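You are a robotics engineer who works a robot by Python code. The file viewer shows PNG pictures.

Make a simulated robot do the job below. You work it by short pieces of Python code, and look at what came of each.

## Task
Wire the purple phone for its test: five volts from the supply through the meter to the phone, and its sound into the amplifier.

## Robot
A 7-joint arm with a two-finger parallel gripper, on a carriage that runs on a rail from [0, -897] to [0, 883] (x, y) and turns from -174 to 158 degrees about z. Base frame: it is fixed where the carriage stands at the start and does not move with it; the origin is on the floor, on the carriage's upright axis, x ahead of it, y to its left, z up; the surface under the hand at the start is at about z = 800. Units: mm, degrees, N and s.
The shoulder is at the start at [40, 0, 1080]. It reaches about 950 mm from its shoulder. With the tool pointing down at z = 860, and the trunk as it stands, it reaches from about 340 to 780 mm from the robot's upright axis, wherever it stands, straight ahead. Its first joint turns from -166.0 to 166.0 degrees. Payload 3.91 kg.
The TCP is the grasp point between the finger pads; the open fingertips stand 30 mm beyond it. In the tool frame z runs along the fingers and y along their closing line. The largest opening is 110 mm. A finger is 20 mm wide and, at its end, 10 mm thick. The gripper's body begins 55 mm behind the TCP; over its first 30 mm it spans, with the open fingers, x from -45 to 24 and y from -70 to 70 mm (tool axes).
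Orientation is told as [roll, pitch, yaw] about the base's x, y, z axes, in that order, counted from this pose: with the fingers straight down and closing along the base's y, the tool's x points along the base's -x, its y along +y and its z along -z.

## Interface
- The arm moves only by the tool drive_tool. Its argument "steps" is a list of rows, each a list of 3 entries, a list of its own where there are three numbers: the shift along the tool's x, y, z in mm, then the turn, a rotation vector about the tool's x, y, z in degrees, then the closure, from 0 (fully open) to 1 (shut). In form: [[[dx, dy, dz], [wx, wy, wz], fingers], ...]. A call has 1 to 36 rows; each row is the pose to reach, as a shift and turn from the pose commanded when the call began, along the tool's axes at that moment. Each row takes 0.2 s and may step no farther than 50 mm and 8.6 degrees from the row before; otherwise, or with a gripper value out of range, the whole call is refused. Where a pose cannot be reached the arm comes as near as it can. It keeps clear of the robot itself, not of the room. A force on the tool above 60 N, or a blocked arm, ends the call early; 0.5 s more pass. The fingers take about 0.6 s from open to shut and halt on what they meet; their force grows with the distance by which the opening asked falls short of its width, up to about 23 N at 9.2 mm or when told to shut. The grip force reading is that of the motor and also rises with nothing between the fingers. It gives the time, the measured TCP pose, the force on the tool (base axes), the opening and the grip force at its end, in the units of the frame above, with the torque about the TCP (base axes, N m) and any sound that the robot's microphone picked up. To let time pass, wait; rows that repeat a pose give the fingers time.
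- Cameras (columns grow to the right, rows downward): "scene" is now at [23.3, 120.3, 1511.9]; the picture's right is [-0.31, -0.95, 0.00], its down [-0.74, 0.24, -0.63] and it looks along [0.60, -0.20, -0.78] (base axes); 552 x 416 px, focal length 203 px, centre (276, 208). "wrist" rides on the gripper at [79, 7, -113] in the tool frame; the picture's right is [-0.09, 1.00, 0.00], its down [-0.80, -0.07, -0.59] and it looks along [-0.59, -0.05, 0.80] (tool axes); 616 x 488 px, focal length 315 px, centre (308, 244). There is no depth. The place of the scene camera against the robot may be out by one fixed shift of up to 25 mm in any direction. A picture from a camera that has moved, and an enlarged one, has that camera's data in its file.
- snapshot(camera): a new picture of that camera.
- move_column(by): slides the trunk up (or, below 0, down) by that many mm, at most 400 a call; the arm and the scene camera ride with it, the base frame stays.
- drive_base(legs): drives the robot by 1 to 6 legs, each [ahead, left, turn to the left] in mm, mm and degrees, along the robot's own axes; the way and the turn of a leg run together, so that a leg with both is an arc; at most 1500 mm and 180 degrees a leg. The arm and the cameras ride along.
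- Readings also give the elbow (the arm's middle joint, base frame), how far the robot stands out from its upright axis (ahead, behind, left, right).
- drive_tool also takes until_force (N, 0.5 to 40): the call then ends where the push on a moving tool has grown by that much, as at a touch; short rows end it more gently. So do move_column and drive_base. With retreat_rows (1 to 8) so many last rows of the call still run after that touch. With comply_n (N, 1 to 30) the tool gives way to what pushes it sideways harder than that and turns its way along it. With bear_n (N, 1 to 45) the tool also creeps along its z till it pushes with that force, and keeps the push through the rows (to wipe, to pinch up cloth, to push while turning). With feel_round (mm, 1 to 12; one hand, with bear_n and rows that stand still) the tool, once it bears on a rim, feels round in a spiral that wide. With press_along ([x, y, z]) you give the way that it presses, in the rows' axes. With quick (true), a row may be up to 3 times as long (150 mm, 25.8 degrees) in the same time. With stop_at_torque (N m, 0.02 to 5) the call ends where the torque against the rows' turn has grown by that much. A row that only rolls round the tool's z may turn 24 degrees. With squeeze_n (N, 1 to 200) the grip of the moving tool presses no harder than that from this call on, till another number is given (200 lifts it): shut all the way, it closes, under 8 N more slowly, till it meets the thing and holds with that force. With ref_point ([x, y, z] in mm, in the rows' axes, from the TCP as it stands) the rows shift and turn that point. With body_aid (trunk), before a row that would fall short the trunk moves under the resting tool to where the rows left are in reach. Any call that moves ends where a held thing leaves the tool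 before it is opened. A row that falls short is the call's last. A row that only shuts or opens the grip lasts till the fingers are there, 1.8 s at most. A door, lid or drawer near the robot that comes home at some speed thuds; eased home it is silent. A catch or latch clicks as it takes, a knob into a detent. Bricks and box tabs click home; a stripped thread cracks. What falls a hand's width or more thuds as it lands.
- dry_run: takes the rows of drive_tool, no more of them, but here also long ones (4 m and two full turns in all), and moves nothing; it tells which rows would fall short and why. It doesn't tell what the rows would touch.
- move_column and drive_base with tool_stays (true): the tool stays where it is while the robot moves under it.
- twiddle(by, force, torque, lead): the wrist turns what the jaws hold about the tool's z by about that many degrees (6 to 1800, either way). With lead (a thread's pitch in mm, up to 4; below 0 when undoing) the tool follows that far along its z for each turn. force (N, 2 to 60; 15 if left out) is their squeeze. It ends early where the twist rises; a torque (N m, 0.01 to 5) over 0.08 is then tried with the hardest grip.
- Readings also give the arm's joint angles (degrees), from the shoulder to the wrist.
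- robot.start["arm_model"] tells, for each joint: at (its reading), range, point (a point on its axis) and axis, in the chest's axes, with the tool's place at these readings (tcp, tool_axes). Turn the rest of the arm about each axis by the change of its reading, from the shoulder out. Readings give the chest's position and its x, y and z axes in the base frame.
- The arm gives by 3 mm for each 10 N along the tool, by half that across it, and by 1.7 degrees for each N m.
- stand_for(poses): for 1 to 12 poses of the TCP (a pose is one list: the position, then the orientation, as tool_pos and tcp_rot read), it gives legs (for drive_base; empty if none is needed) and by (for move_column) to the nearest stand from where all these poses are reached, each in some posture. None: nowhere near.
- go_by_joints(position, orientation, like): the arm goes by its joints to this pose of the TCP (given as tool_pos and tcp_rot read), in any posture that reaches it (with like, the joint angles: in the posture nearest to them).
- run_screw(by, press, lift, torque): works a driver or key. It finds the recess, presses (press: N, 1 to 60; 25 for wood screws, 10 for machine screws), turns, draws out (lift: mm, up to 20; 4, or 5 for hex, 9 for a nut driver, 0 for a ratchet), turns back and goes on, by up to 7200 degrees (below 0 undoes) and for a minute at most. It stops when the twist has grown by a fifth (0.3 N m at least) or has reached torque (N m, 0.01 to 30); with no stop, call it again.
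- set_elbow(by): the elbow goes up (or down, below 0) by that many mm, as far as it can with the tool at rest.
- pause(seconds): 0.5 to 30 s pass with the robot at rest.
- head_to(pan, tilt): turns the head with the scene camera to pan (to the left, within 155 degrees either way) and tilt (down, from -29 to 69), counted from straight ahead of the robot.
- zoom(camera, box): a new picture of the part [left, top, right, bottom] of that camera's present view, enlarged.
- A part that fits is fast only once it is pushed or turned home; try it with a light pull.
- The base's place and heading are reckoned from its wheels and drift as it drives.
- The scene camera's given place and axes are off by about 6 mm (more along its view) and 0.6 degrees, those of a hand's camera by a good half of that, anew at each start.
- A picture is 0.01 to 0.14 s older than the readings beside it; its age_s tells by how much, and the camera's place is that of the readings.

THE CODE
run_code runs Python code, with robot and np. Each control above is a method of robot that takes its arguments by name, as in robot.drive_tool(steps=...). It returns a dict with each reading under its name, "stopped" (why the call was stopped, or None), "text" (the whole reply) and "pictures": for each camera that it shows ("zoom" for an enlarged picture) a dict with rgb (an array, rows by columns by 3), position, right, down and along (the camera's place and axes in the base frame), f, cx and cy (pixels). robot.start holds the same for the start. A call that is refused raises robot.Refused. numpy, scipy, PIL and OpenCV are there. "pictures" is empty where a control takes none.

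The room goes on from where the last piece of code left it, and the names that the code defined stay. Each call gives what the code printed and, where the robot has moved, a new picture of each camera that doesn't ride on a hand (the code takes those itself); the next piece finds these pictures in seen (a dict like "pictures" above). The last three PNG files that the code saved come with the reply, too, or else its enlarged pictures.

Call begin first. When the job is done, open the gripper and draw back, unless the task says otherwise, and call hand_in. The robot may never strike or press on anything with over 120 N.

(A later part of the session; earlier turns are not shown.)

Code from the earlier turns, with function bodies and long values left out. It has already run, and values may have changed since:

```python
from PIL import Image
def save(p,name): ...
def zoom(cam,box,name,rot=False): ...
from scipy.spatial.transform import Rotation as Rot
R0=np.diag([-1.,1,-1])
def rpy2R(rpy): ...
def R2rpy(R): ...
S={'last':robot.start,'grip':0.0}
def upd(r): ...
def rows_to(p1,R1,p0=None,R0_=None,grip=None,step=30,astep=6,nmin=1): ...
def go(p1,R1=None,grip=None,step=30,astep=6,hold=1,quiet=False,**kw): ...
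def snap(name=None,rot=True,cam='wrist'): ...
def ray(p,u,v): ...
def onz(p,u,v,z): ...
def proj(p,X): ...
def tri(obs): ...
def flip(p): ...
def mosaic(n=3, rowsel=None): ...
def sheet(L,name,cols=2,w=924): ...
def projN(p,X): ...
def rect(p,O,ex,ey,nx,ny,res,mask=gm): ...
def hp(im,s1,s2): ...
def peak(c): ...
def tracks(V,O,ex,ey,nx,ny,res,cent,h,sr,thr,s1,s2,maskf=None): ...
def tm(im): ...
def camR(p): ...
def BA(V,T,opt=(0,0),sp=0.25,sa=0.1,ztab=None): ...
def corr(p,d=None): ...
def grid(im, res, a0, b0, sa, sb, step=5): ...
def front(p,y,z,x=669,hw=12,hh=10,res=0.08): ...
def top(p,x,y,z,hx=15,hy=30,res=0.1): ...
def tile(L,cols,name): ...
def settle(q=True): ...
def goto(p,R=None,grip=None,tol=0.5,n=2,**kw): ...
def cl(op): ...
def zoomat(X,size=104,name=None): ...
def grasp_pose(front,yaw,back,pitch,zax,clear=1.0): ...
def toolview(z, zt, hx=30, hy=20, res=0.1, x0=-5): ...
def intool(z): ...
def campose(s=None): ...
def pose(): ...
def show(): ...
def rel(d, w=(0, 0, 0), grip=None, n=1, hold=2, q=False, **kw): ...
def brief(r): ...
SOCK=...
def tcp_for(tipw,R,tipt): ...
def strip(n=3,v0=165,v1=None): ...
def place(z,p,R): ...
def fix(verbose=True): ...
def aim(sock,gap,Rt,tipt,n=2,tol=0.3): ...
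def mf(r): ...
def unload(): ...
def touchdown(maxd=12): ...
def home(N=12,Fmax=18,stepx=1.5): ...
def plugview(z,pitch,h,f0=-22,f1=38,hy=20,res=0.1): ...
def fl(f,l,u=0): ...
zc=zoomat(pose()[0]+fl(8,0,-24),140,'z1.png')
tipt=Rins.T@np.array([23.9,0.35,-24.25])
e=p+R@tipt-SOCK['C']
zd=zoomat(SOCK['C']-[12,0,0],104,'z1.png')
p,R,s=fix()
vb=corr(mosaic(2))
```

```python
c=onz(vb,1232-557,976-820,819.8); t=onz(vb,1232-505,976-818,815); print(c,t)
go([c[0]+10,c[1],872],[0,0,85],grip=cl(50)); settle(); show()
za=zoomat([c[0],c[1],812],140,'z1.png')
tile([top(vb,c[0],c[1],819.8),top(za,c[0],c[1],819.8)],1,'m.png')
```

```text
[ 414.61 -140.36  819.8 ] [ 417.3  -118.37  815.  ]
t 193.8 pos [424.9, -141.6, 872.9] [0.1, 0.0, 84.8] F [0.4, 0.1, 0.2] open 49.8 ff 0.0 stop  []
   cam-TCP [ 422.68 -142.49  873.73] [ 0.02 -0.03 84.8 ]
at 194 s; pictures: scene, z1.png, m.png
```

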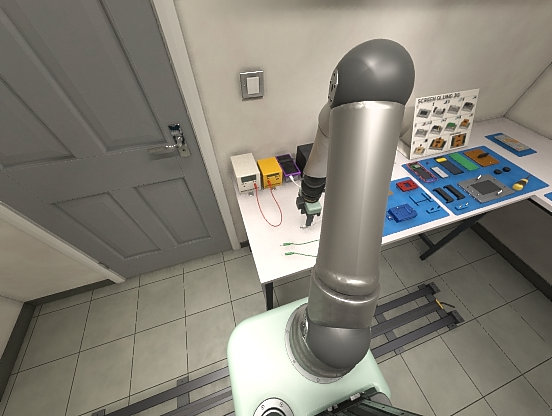

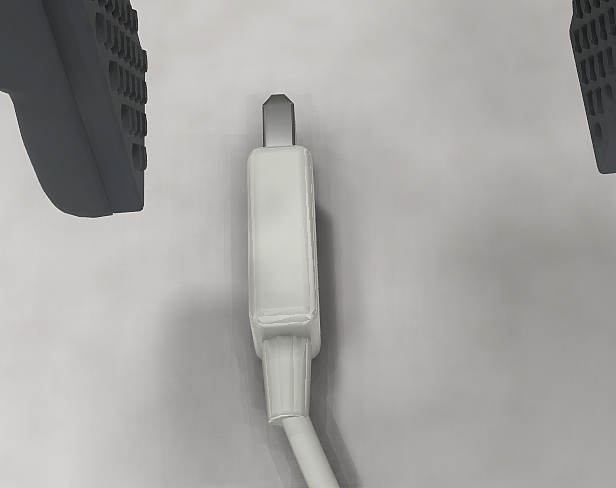

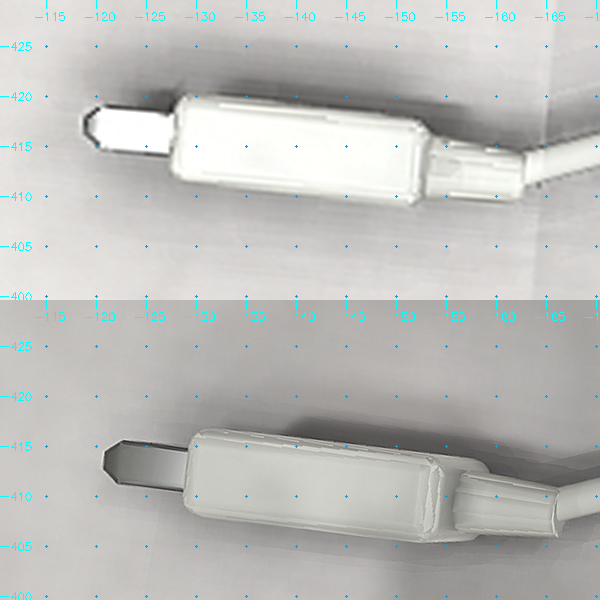

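```python
Rg=rpy2R([0,0,84]); n_=np.array([np.sin(np.radians(84)),-np.cos(np.radians(84)),0])
c=np.array([411.2,-141.5,841.3]); P=c+n_*15
go(P,Rg,step=8); show()
za=zoomat([412,-140,812],160,'z1.png')
rel(n_*19,n=14,hold=3)
zb_=zoomat([422,-140,808],160,'z2.png')
rel([0,0,22],n=5,q=True)
go([424,-147,863],[0,-5,84],grip=cl(32)); settle(); show()
za=zoomat([424,-140,808],140)
tile([top(za,424,-140,807.8)],1,'m.png')
```

```text
t 195.6 pos [426.1, -141.3, 841.4] [0.0, 0.0, 84.3] F [0.9, 0.9, 0.1] open 49.8 ff 0.1 stop  []
   cam-TCP [ 426.43 -142.45  841.66] [ 0.04 -0.05 84.36]
t 199.1 pos [444.6, -145.1, 841.2] [-0.1, 0.0, 84.3] F [0.4, -0.5, -0.2] open 49.8 ff 0.0 stop  ['mean force: [0.01, -0.12, -0.19]']
   cam-TCP [ 445.05 -145.72  841.47] [-0.05  0.02 84.32]
t 201.4 pos [422.2, -146.2, 863.6] [0.2, -5.0, 83.7] F [-0.6, -0.5, -0.1] open 31.7 ff 0.1 stop  []
   cam-TCP [ 422.29 -147.46  863.03] [ 0.15 -4.9  83.81]
at 202 s; pictures: scene, z1.png, z2.png, m.png
```

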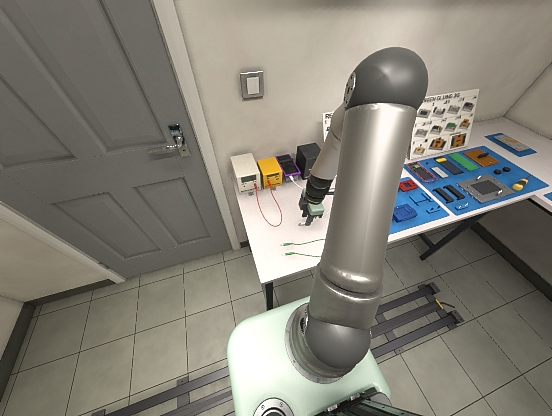

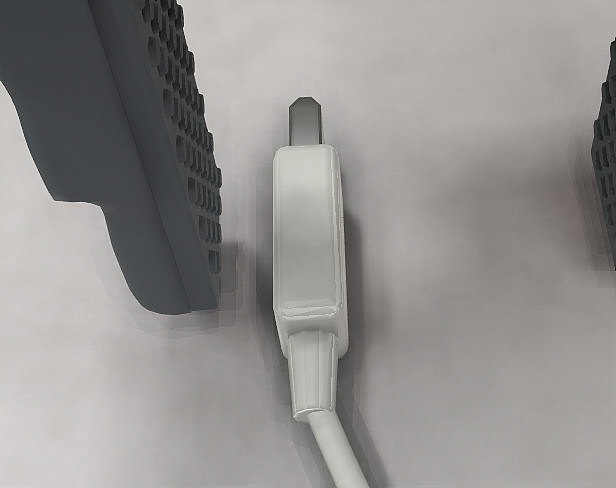

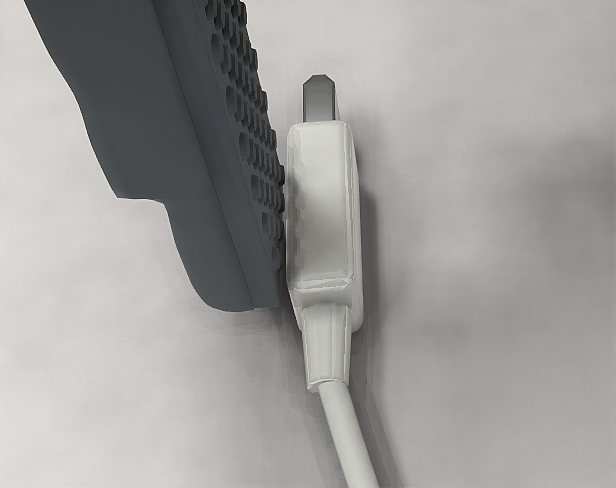

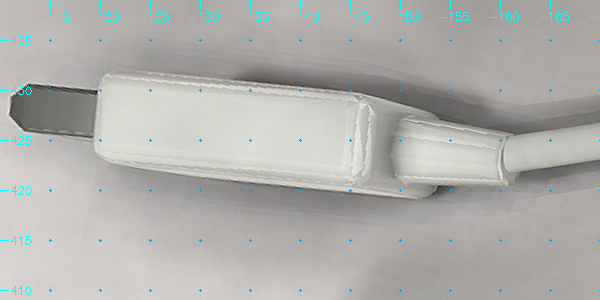

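```python
go([438,-140,860],[0,0,84],grip=cl(50)); settle(); show()
za=zoomat([425,-140,812],140)
tile([top(za,424,-140,819.8)],1,'m.png')
```

```text
t 202.8 pos [439.8, -137.1, 861.1] [0.0, 0.0, 84.2] F [-0.2, -0.5, 0.1] open 50.1 ff 0.1 stop  []
   cam-TCP [ 438.34 -137.33  859.71] [-0.04  0.07 84.24]
at 203 s; pictures: scene, m.png
```

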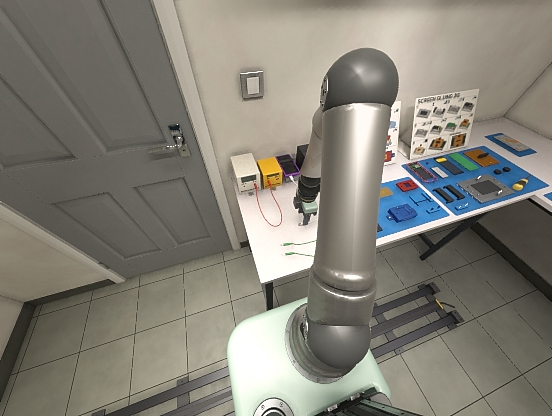

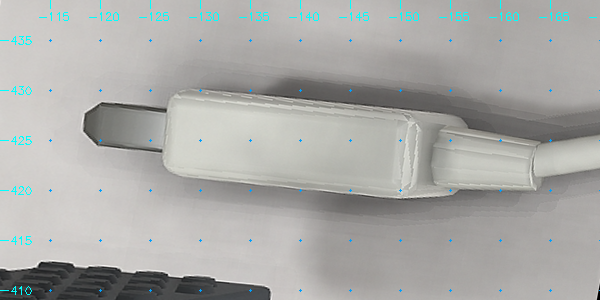

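```python
n_=np.array([np.sin(np.radians(84.5)),-np.cos(np.radians(84.5)),0])
c=np.array([424.7,-139,839.8]); P=c+n_*18.5
go(P,[0,0,84.5],step=6); show()
za=zoomat([425,-140,812],140,'z1.png')
rel(n_*9+[0,0,4.5],n=6,hold=2)
zb_=zoomat([430,-140,810],140,'z2.png')
rel(n_*7,n=4,hold=2)
zb_=zoomat([435,-140,808],140,'z3.png')
```

```text
t 204.4 pos [442.8, -142.8, 841.1] [0.0, 0.0, 84.2] F [-0.1, 0.1, 0.3] open 50.1 ff 0.1 stop  []
   cam-TCP [ 442.84 -142.34  841.21] [-0.04 -0.15 84.13]
t 206.0 pos [452.1, -143.3, 845.2] [0.0, 0.0, 84.2] F [0.4, -0.3, 0.0] open 50.1 ff 0.1 stop  ['mean force: [-0.18, 0.24, 0.27]']
   cam-TCP [ 450.71 -143.59  844.39] [-0.19  0.03 84.19]
t 207.3 pos [459.0, -144.4, 846.0] [0.0, 0.0, 84.2] F [-0.3, 0.1, 0.6] open 50.1 ff 0.0 stop  ['mean force: [-0.02, 0.3, 0.46]']
   cam-TCP [ 457.75 -143.52  845.59] [-0.08  0.09 84.06]
at 207 s; pictures: scene, z1.png, z2.png, z3.png
```

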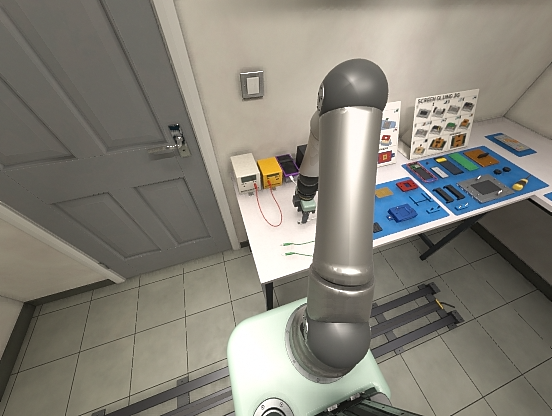

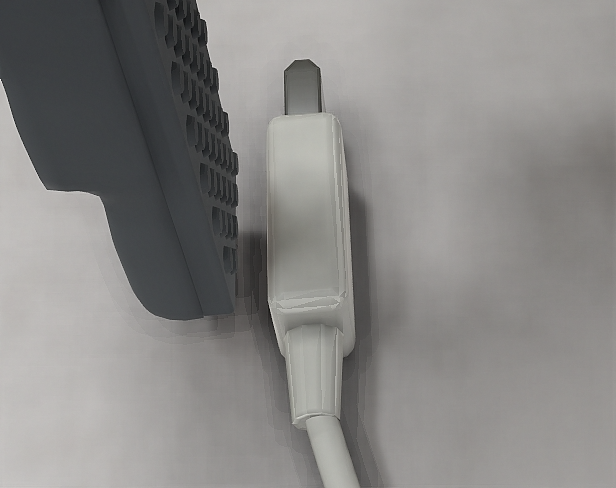

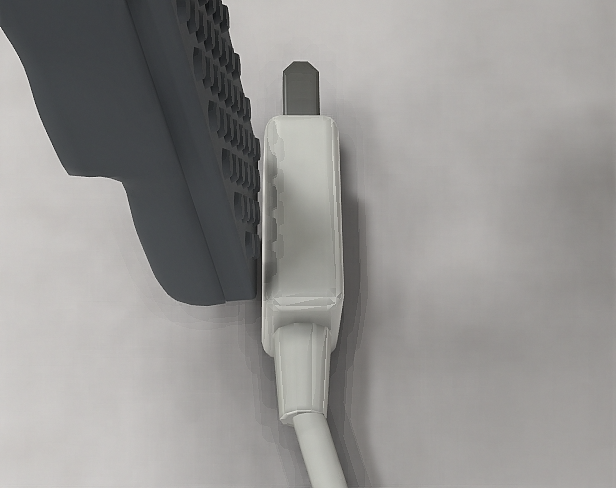

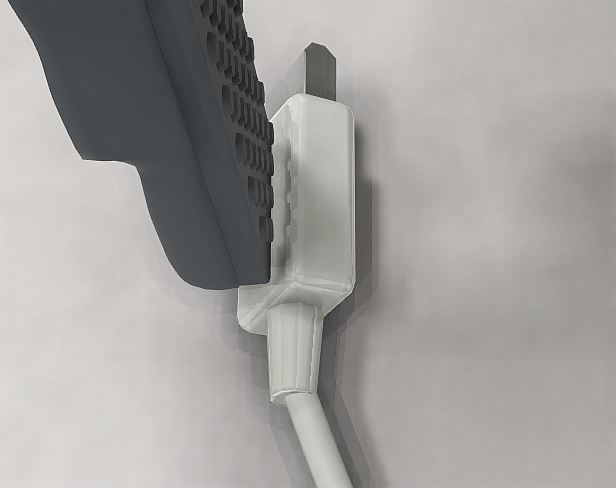

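```python
rel(n_*6.2+[0,0,-1.8],n=4,hold=2)
zb_=zoomat([438,-140,810],140,'z1.png')
rel(n_*4+[0,0,-3.2],n=4,hold=2)
zb_=zoomat([440,-140,808],140,'z2.png')
```

```text
t 208.6 pos [466.6, -143.8, 843.3] [0.0, 0.0, 84.2] F [-0.1, 0.8, -0.5] open 50.1 ff 0.0 stop  ['mean force: [0.48, -0.16, -0.06]']
   cam-TCP [ 464.04 -143.93  843.59] [-0.07  0.01 84.22]
t 209.9 pos [468.2, -144.9, 840.9] [0.0, 0.0, 84.2] F [0.9, -0.6, 0.3] open 50.1 ff 0.2 stop  ['mean force: [-0.11, -0.03, 0.1]']
   cam-TCP [ 468.85 -145.44  839.86] [-0.09  0.11 84.15]
at 210 s; pictures: scene, z1.png, z2.png
```

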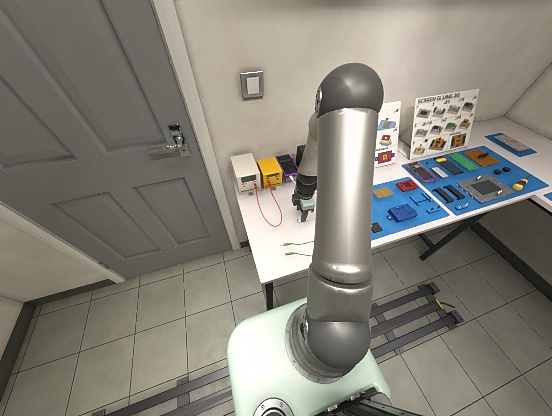

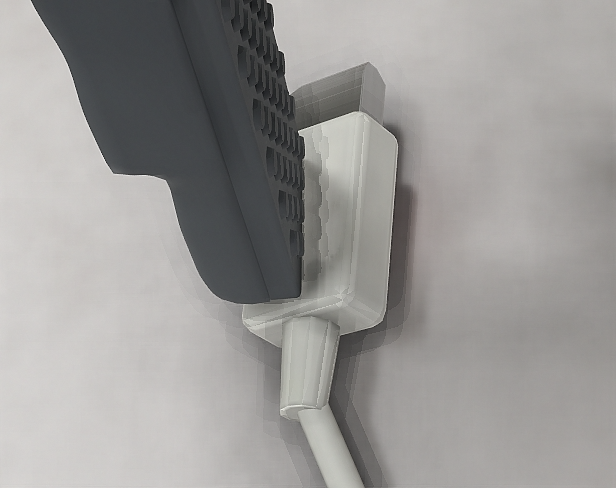

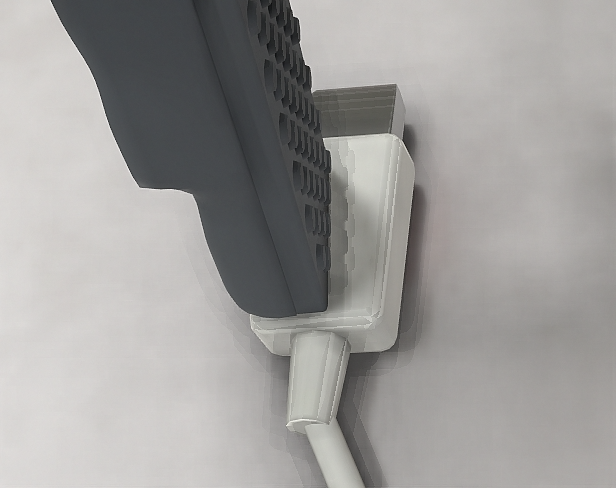

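```python
rel([0,0,5],n=5,hold=4)
zb_=zoomat([440,-140,808],140,'z1.png')
robot.pause(seconds=2)
zb_=zoomat([440,-140,808],140,'z2.png')
```

```text
t 211.8 pos [469.0, -144.1, 845.7] [0.0, 0.0, 84.2] F [0.0, 0.1, -0.2] open 50.1 ff 0.1 stop  ['mean force: [-0.19, 0.0, 0.31]']
   cam-TCP [ 469.59 -144.31  845.57] [-0.18  0.04 84.18]
at 214 s; pictures: scene, z1.png, z2.png
```

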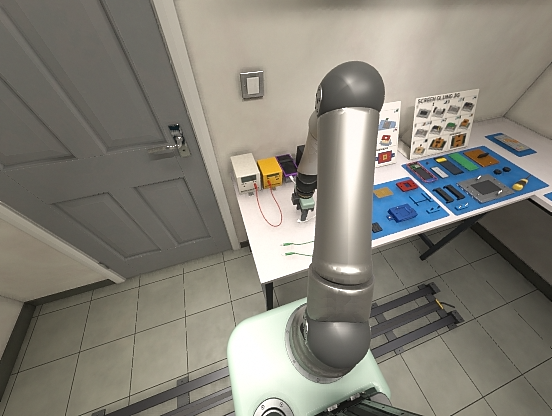

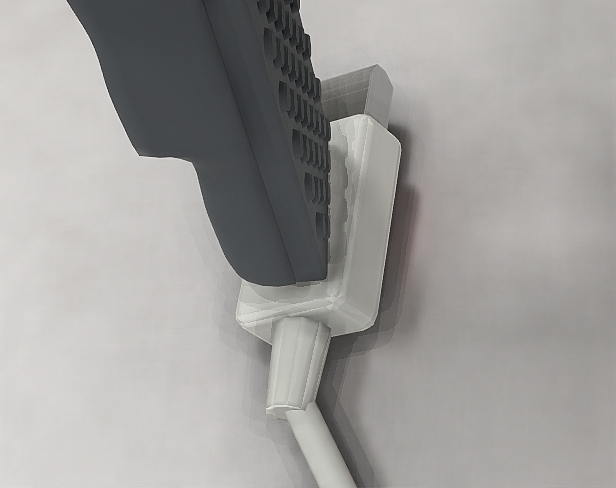

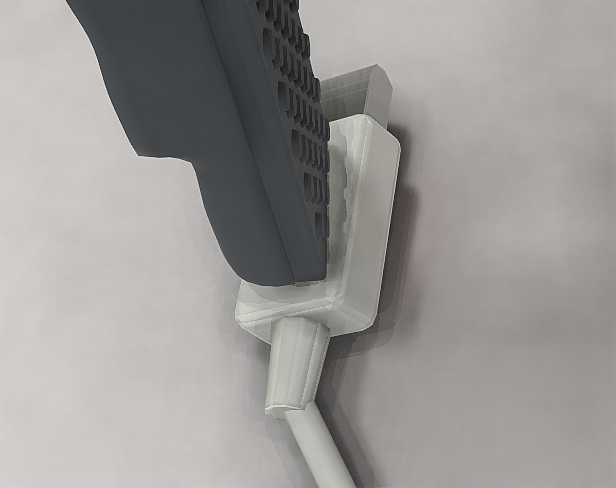

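```python
rel(-n_*12+[0,0,2],n=8,hold=2,q=True)
rel([0,0,15],n=3,hold=2,q=True)
go([420,-140,862],[0,0,84],grip=cl(50)); settle(); show()
za=zoomat([428,-140,812],140,'z1.png')
tile([top(za,428,-140,819.8)],1,'m.png')
sc=snap(cam='scene'); u,v=proj(sc,[480,-200,810]); print(u,v)
z=robot.zoom(camera='scene',box=[u-70,v-53,u+70,v+53])['pictures']['zoom']; save(z,'z2.png')
```

```text
t 217.9 pos [420.8, -139.8, 863.0] [-0.1, 0.0, 84.2] F [-0.9, 1.2, 0.1] open 50.1 ff 0.0 stop  []
   cam-TCP [ 420.96 -140.24  862.45] [-0.09  0.05 84.08]
313.28504554028257 214.48712393328012
at 218 s; pictures: scene, z1.png, m.png, z2.png
```

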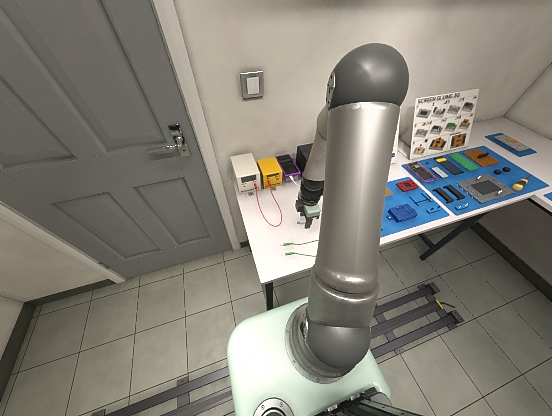

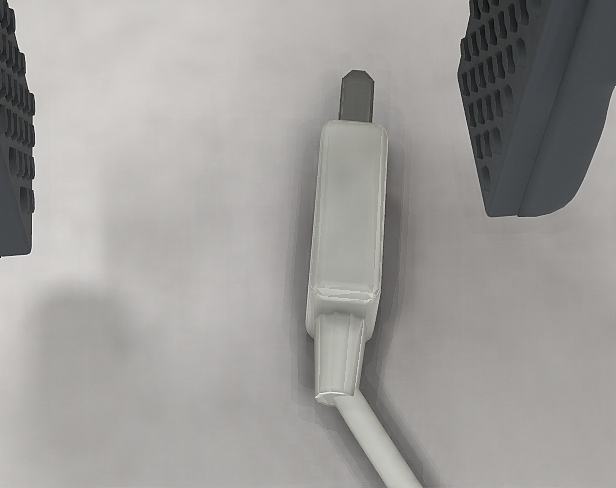

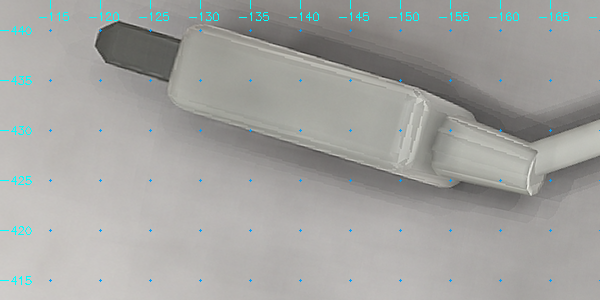

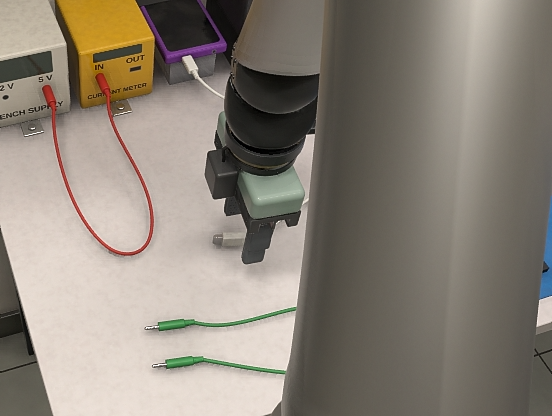

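```python
yw=74; n_=np.array([np.sin(np.radians(yw)),-np.cos(np.radians(yw)),0])
c=np.array([433.3,-139.7,839.3]); P=c-n_*18.5
go(P+[0,0,22],[0,0,yw],quiet=True); go(P,[0,0,yw],step=6); show()
za=zoomat([433,-140,812],140); L=[flip(za)['rgb']]
for d in (-n_*9+[0,0,4.5],-n_*7,-n_*6+[0,0,-2]):
    rel(d,n=5,hold=3); L.append(flip(zoomat([425,-138,810],140))['rgb'])
tile(L,2,'m.png')
```

```text
t 220.3 pos [415.8, -135.6, 840.1] [0.2, 0.0, 73.9] F [-0.6, -0.7, 0.0] open 50.1 ff 0.0 stop  []
   cam-TCP [ 416.17 -135.47  840.49] [ 0.21  0.06 73.97]
t 222.0 pos [408.1, -132.1, 844.3] [0.2, 0.0, 73.9] F [0.6, 0.3, 0.4] open 50.1 ff 0.0 stop  ['mean force: [0.06, 0.18, 0.29]']
   cam-TCP [ 407.26 -131.51  845.27] [ 0.19  0.08 73.99]
t 223.7 pos [400.4, -130.5, 843.6] [0.2, 0.0, 73.9] F [-0.9, -0.5, 0.2] open 50.1 ff 0.2 stop  ['mean force: [-0.27, -0.03, 0.15]']
   cam-TCP [ 399.51 -130.37  844.38] [ 0.2   0.15 73.91]
t 225.4 pos [393.7, -128.6, 841.3] [0.2, 0.0, 73.9] F [-0.1, 0.8, 0.8] open 50.1 ff 0.1 stop  ['mean force: [-0.09, 0.0, -0.16]']
   cam-TCP [ 394.18 -127.82  842.4 ] [ 0.19  0.13 73.95]
at 225 s; pictures: scene, m.png
```

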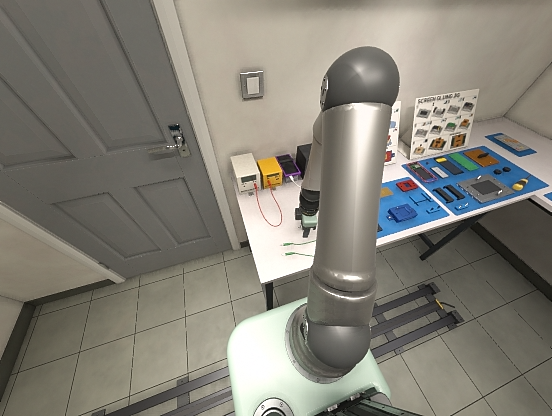

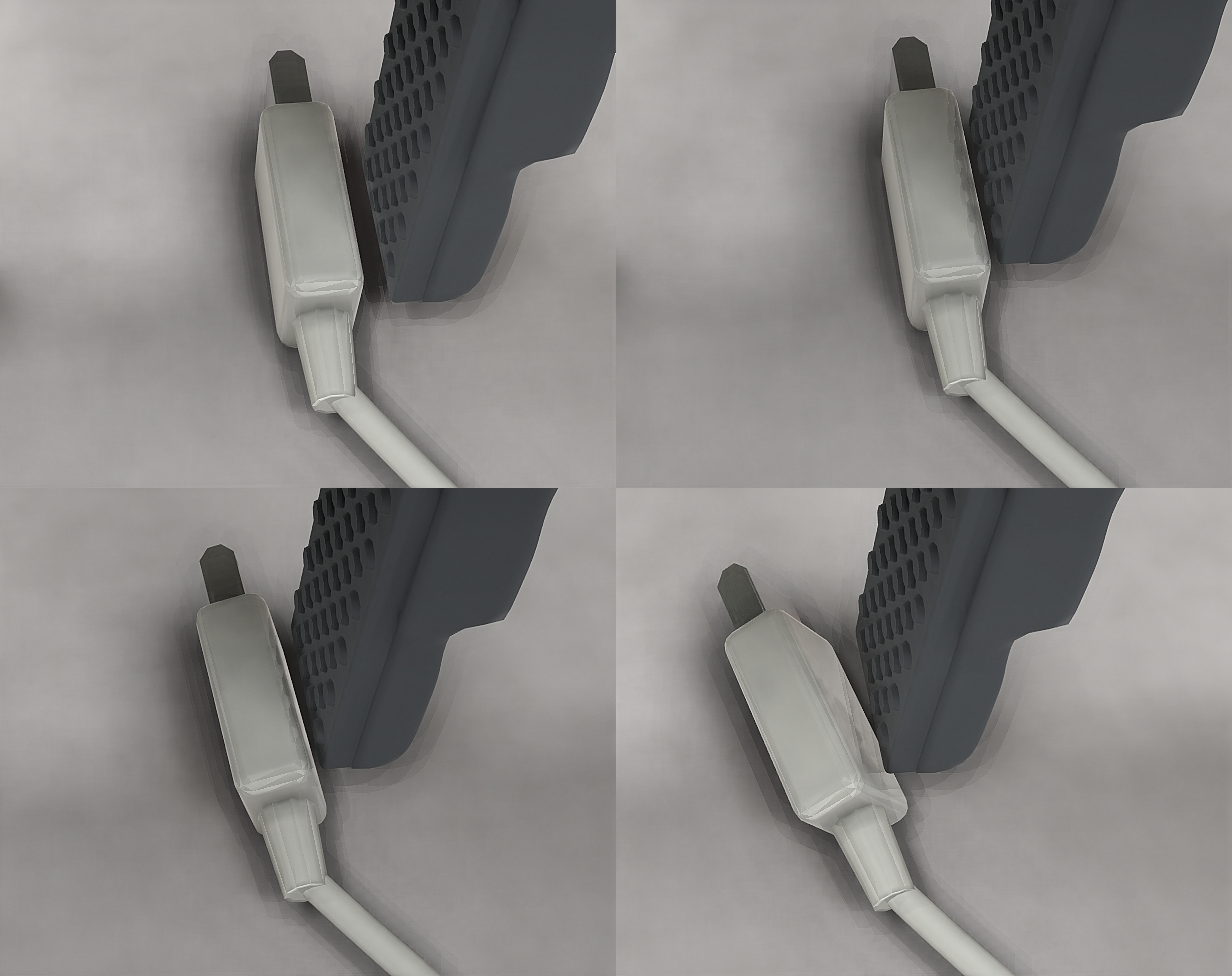

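```python
rel(n_*8+[0,0,3],n=6,hold=2,q=True)
rel([0,0,15],n=3,hold=2,q=True)
go([410,-140,875],[0,0,90],grip=cl(60)); settle(); show()
za=zoomat([420,-138,812],140,'z1.png')
tile([top(za,420,-138,819.8)],1,'m.png')
go([450,-200,1000],[0,0,0],grip=cl(110)); settle()
vb=corr(mosaic(2))
Image.fromarray(grid(rect(vb,[680,80,806],[0,-1,0],[-1,0,0],1000,700,0.5,None),0.5,80,680,-1,-1,20)).save('m2.png')
```

```text
t 229.5 pos [410.9, -140.9, 874.4] [-0.1, 0.1, 90.1] F [-1.2, -0.2, 0.8] open 59.6 ff 0.1 stop  []
   cam-TCP [ 410.33 -141.4   875.35] [-0.02  0.11 90.15]
t 233.5 pos [450.9, -198.4, 999.0] [-0.2, -0.2, 0.1] F [0.8, -0.4, -0.4] open 109.9 ff 0.1 stop  []
at 234 s; pictures: scene, z1.png, m.png, m2.png
```

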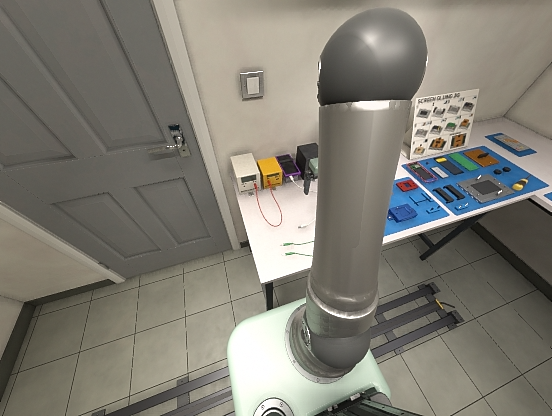

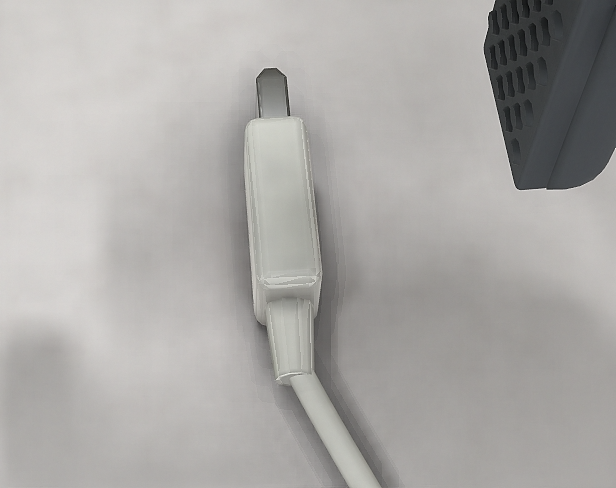

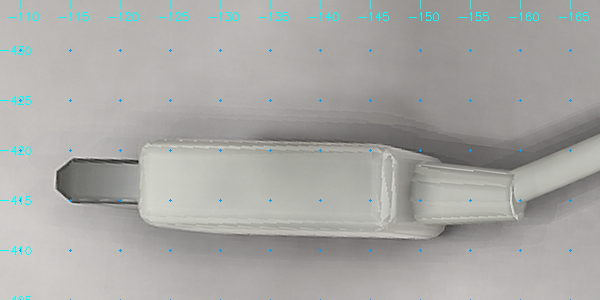

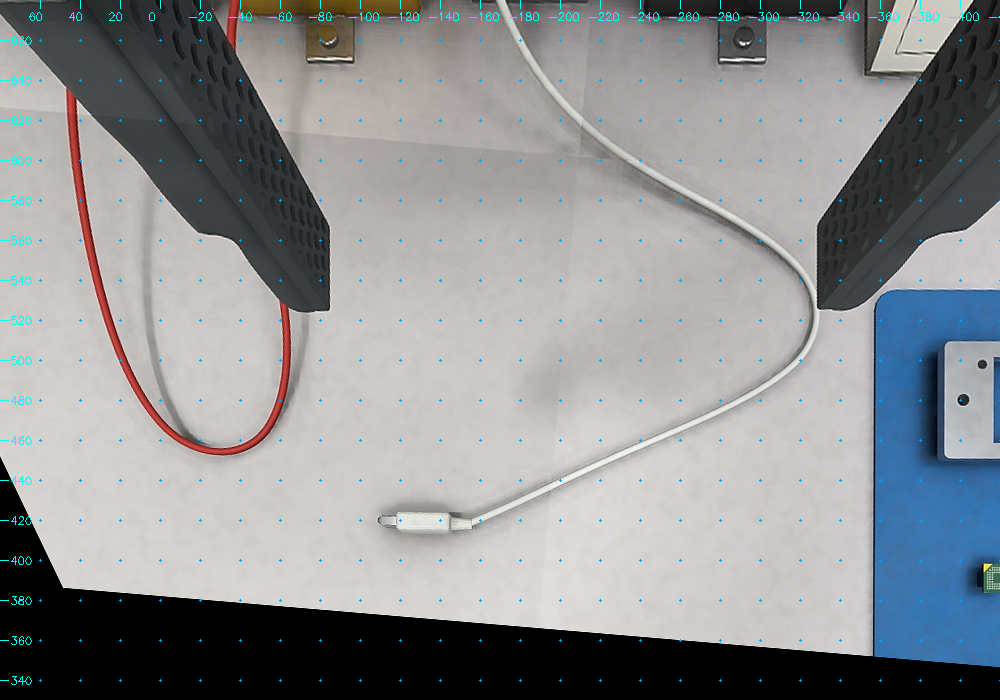

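```python
go([402,-136,868],[0,0,91],grip=cl(50)); settle(); show()
za=zoomat([417,-135,812],140)
tile([top(za,418,-136,819.8)],1,'m.png')
```

```text
t 237.8 pos [401.2, -137.8, 867.8] [0.2, -0.4, 90.8] F [-0.2, 0.1, -1.1] open 49.9 ff 0.0 stop  []
   cam-TCP [ 401.98 -137.08  867.69] [ 0.18 -0.23 90.69]
at 238 s; pictures: scene, m.png
```

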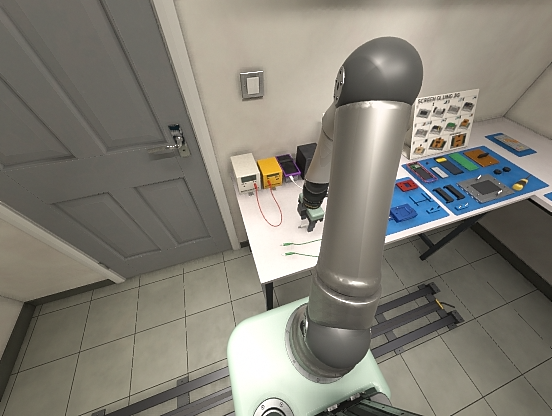

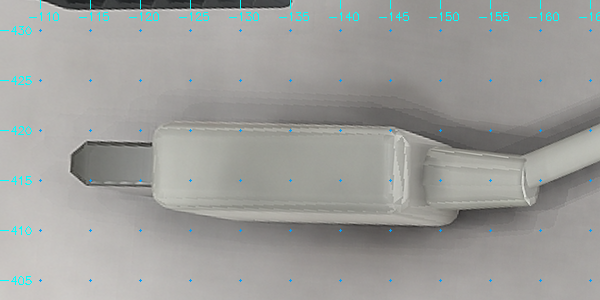

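```python
yw=91; n_=np.array([np.sin(np.radians(yw)),-np.cos(np.radians(yw)),0])
c=np.array([416.5,-137.5,840.5]); P=c-n_*19
go(P,[0,0,yw],step=6); show()
za=zoomat([412,-136,812],140); L=[flip(za)['rgb']]
for d in (-n_*8+[0,0,3.5],-n_*6,-n_*5+[0,0,-2.5]):
    rel(d,n=5,hold=3); L.append(flip(zoomat([408,-136,810],140))['rgb'])
tile(L,2,'m.png')
```

```text
t 239.5 pos [397.2, -136.7, 841.0] [-0.2, -0.1, 91.1] F [0.1, 0.2, 0.0] open 49.9 ff 0.1 stop  []
   cam-TCP [ 396.82 -138.33  841.93] [-0.17 -0.22 91.16]
t 241.2 pos [389.6, -138.3, 845.1] [-0.2, -0.1, 91.1] F [0.4, -0.4, -0.1] open 49.9 ff 0.0 stop  ['mean force: [-0.02, -0.26, -0.03]']
   cam-TCP [ 389.45 -138.45  845.75] [-0.26 -0.16 91.2 ]
t 242.9 pos [383.0, -137.6, 844.3] [-0.2, -0.1, 91.1] F [0.4, 0.3, -0.1] open 49.9 ff 0.0 stop  ['mean force: [-0.02, -0.16, -0.08]']
   cam-TCP [ 383.17 -137.92  844.9 ] [-0.22 -0.13 91.13]
t 244.6 pos [378.0, -137.2, 842.3] [-0.2, -0.1, 91.1] F [-0.4, -0.2, -0.2] open 49.9 ff 0.1 stop  ['mean force: [-0.06, -0.23, -0.22]']
   cam-TCP [ 376.82 -137.53  842.55] [-0.28 -0.22 91.11]
at 245 s; pictures: scene, m.png
```

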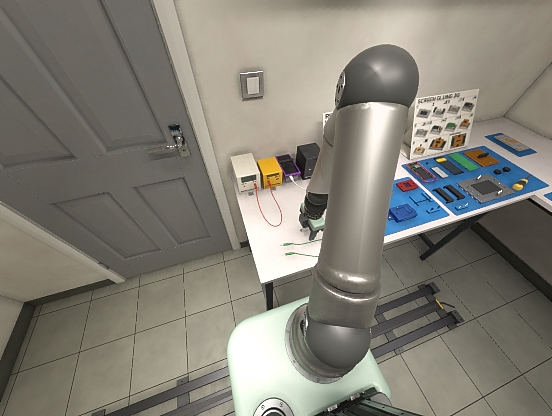

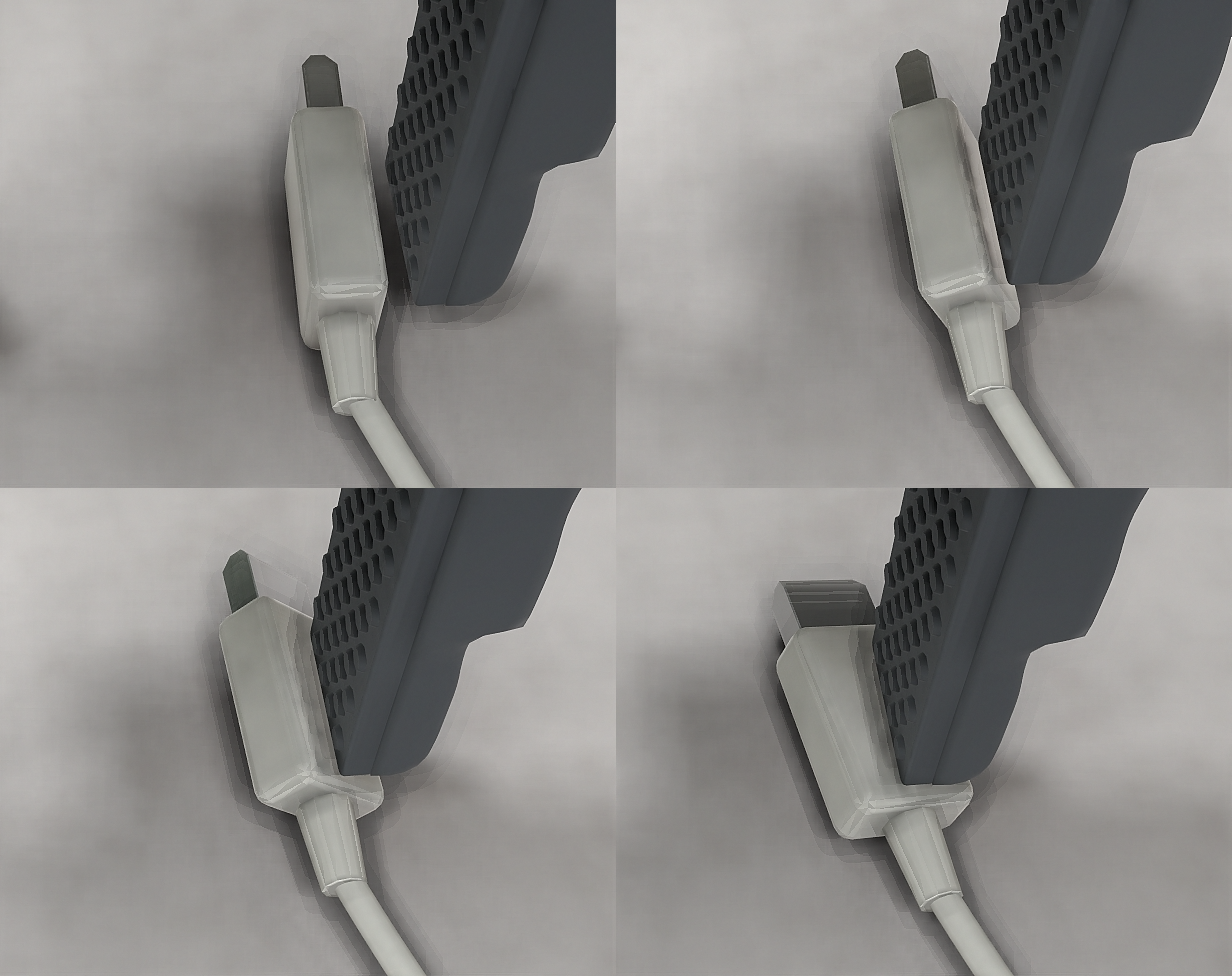

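```python
rel([0,0,6],n=6,hold=5); L=[flip(zoomat([400,-136,808],140))['rgb']]
robot.pause(seconds=1.5); L.append(flip(zoomat([400,-136,808],140))['rgb'])
tile(L,2,'m.png')
```

```text
t 246.9 pos [378.5, -137.3, 847.6] [-0.2, -0.1, 91.1] F [0.4, 0.5, -0.3] open 49.9 ff 0.1 stop  ['mean force: [0.23, 0.01, -0.06]']
   cam-TCP [ 378.02 -136.32  848.77] [-0.14 -0.18 91.13]
at 248 s; pictures: scene, m.png
```

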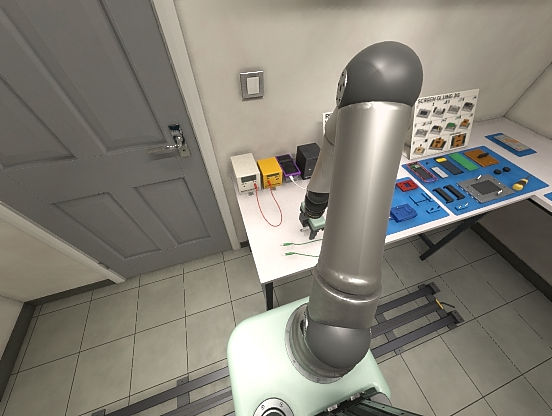

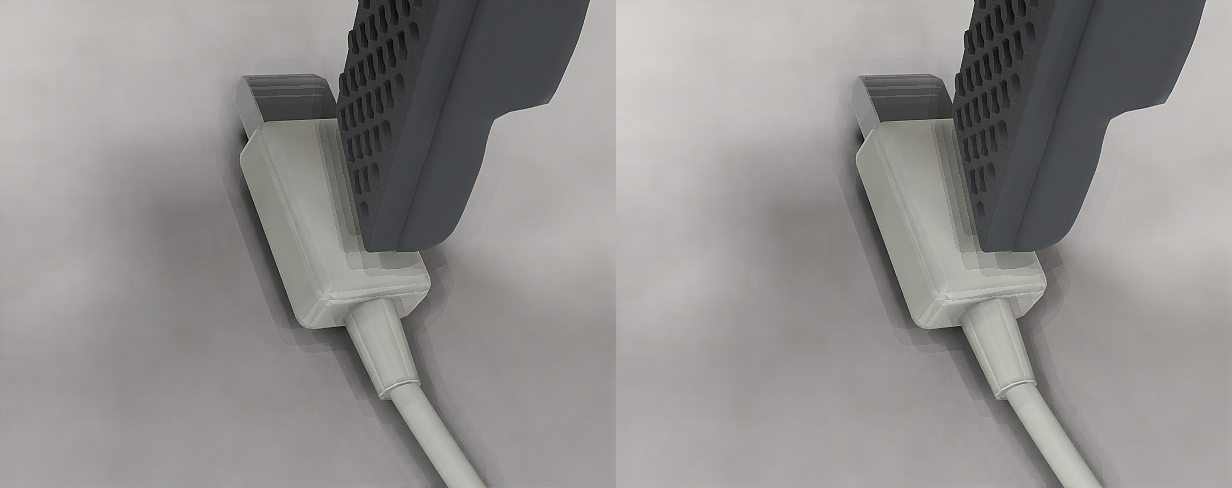

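```python
rel([0,0,12],n=3,q=True)
go([402,-141,862],[0,-5,105],grip=cl(34)); settle(); show()
zA2=zoomat([400,-133,808],120)
go([420,-136,880],[0,0,15],grip=cl(80)); settle(); show()
zA1=zoomat([400,-133,808],120)
tile([flip(zA2)['rgb'],flip(zA1)['rgb']],2,'m.png')
tile([top(zA2,401,-136,811.8,20),top(zA1,401,-136,811.8,20)],2,'m2.png')
```

```text
t 250.8 pos [403.7, -139.8, 860.6] [0.3, -4.8, 105.4] F [0.7, 0.4, 0.5] open 33.9 ff 0.1 stop  []
   cam-TCP [ 403.35 -141.56  859.02] [  0.28  -4.77 105.14]
t 254.9 pos [419.9, -136.1, 881.3] [0.0, -0.1, 14.6] F [-0.6, 0.2, -0.8] open 80.2 ff 0.1 stop  []
   cam-TCP [ 419.65 -136.47  880.91] [-0.07 -0.14 14.82]
at 255 s; pictures: scene, m.png, m2.png
```

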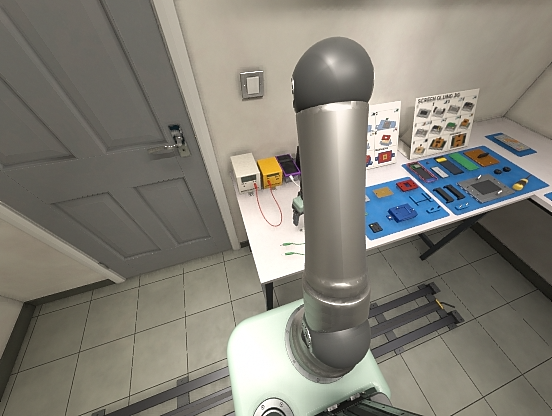

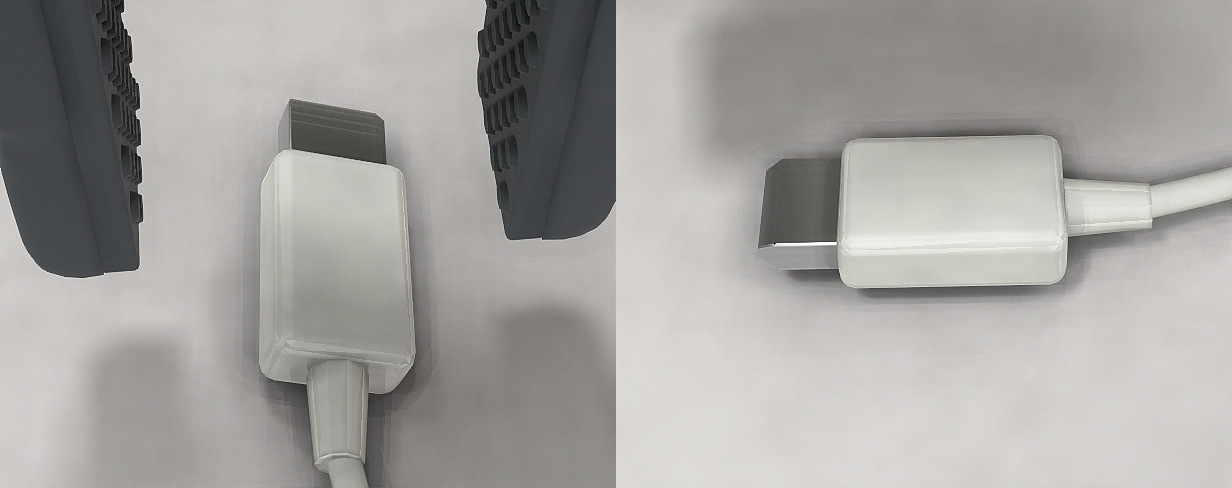

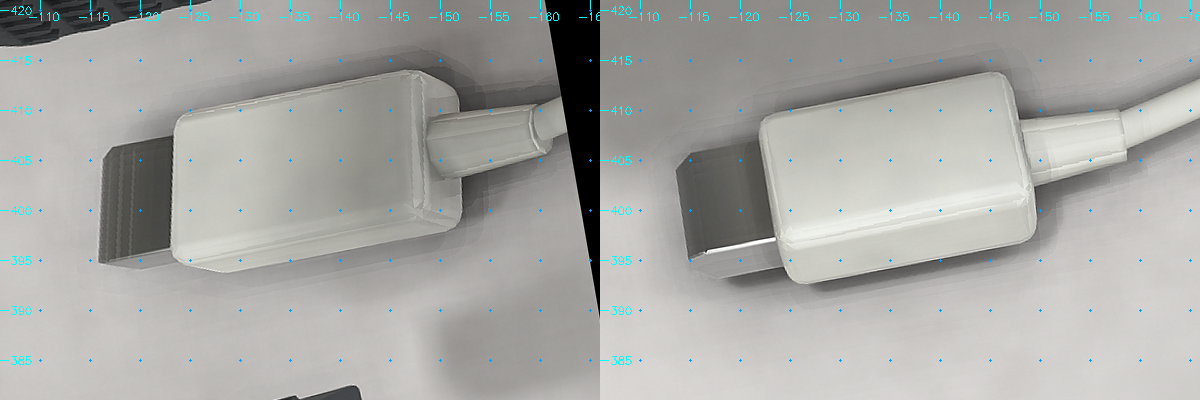

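```python
def RR(yaw,roll,pitch): return Rot.from_euler('ZXY',[yaw,roll,pitch],degrees=True).as_matrix()@R0
Rg=RR(100.4,15,-5); G=np.array([404.1,-138.1,810.1]); P=G-22.5*Rg[:,2]; print(P,Rg[:,2])
go(P+[0,0,35],Rg,grip=cl(27)); go(P-12*Rg[:,2],Rg,step=8); show()
def plugview2(z,h,roll=0): return plugview(z,-5,h)
za=zoomat(G,140,'z1.png')
tile([plugview(za,-5,34.4)],1,'m2.png')
```

```text
[ 410.16 -138.98  831.75] [-0.27  0.04 -0.96]
t 258.8 pos [410.4, -137.1, 867.8] [15.0, -4.7, 99.2] F [0.0, -0.1, -0.1] open 26.7 ff 0.1 stop  []
t 259.9 pos [411.9, -141.0, 842.9] [15.0, -5.2, 98.9] F [-0.7, -0.5, 0.1] open 26.7 ff 0.1 stop  []
   cam-TCP [ 411.11 -140.59  841.49] [15.04 -5.02 99.08]
at 260 s; pictures: scene, z1.png, m2.png
```

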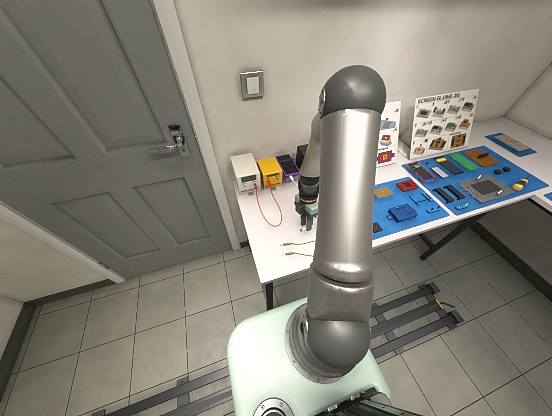

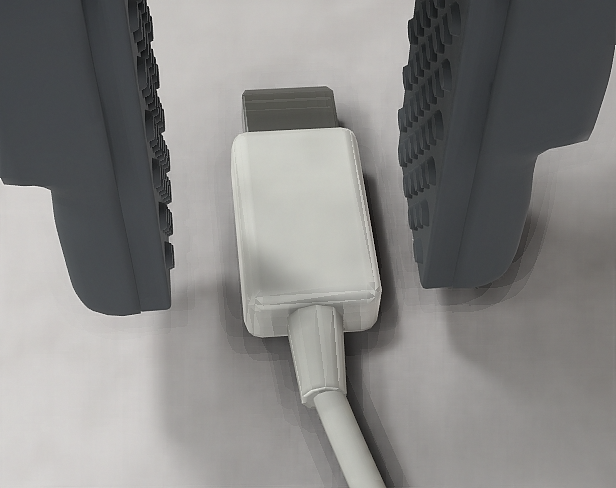

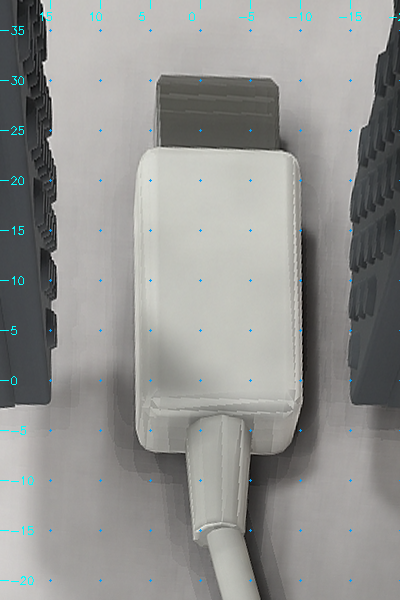

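```python
Rg2=RR(100.4,17.5,-5); p,R=pose()
Gp=p+32.5*R[:,2]+R@np.array([-2,-1.7,0])
d=(Gp-31.5*Rg2[:,2])-p; w=Rot.from_matrix(Rg2@R.T).as_rotvec(degrees=True)
rel(d,w,grip=cl(22),n=2,hold=4)
za=zoomat(G,140); L=[plugview(za,-5,31.5)]
r=rel(Rg2[:,2]*11,n=14,hold=2,until_force=2.0)
za=zoomat(G,140,'z1.png'); L.append(plugview(za,-5,25))
tile(L,2,'m2.png')
```

```text
t 261.2 pos [414.7, -136.6, 842.4] [17.6, -4.5, 98.8] F [-0.7, -0.6, 0.1] open 21.7 ff 0.1 stop  ['mean force: [-0.22, 0.05, 0.18]']
   cam-TCP [ 415.17 -136.77  841.78] [17.52 -4.56 98.84]
t 263.9 pos [411.7, -136.9, 837.0] [17.6, -4.5, 98.8] F [-0.7, 0.0, 0.1] open 21.7 ff 0.0 stop stopped in row 11: the force on the tool changed by as much as was asked; the commanded po []
   cam-TCP [ 411.11 -138.32  834.79] [17.61 -4.47 98.79]
at 264 s; pictures: scene, z1.png, m2.png
```

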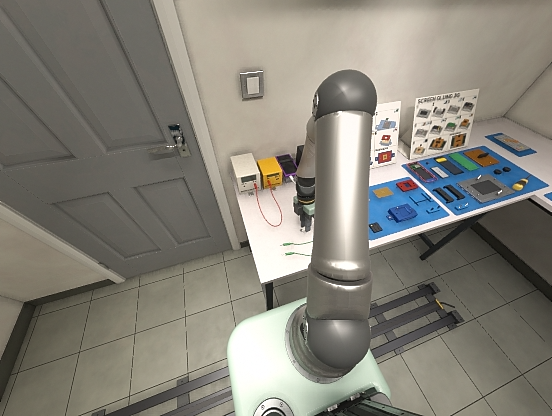

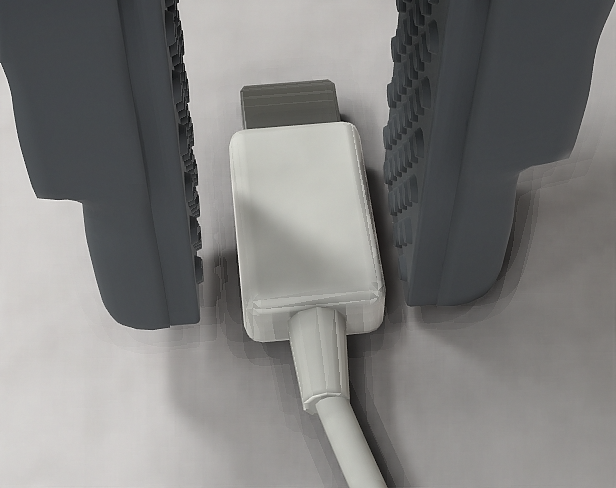

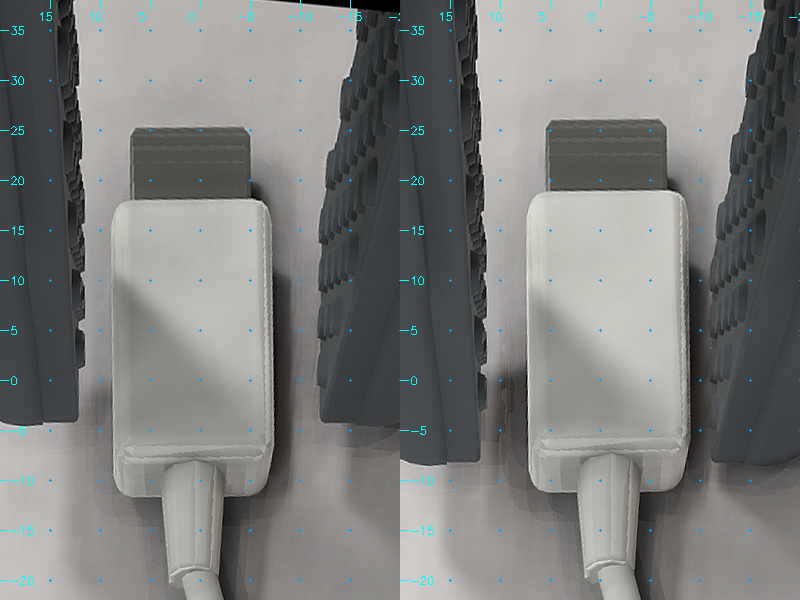

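```python
rel(fl(0,-0.4,0.1),grip=cl(18),hold=3)
r=rel([0,0,0],grip=1.0,hold=6,squeeze_n=7)
z0=zoomat(G,140)
p,R=pose(); Gp=p+26*R[:,2]; Rl=RR(100.4,0,-5)
rel([0,0,8],n=4,q=True)
z1_=zoomat(G+[0,0,8],140)
go(Gp+[0,0,8]-26*Rl[:,2],Rl,astep=3); settle(); show()
z2_=zoomat(G+[0,0,8],140,'z1.png')
tile([plugview(z,-5,26) for z in (z0,z1_,z2_)],3,'m2.png')
```

```text
t 264.8 pos [411.7, -136.9, 837.0] [17.6, -4.5, 98.8] F [-0.2, -0.2, -0.2] open 17.8 ff 0.1 stop  ['mean force: [-0.11, 0.06, -0.15]']
   cam-TCP [ 411.11 -138.32  834.79] [17.61 -4.47 98.79]
t 266.6 pos [411.7, -136.9, 837.1] [17.6, -4.5, 98.8] F [0.2, 0.0, 0.0] open 15.6 ff 6.6 stop  ['mean force: [-0.16, 0.04, 0.17]']
   cam-TCP [ 411.1  -138.32  834.79] [17.61 -4.47 98.79]
t 269.5 pos [403.9, -138.7, 844.3] [-0.1, -5.3, 100.3] F [0.4, 0.3, 0.3] open 15.6 ff 6.6 stop  []
   cam-TCP [ 404.94 -139.41  846.66] [  0.04  -5.3  100.34]
at 270 s; pictures: scene, z1.png, m2.png
```

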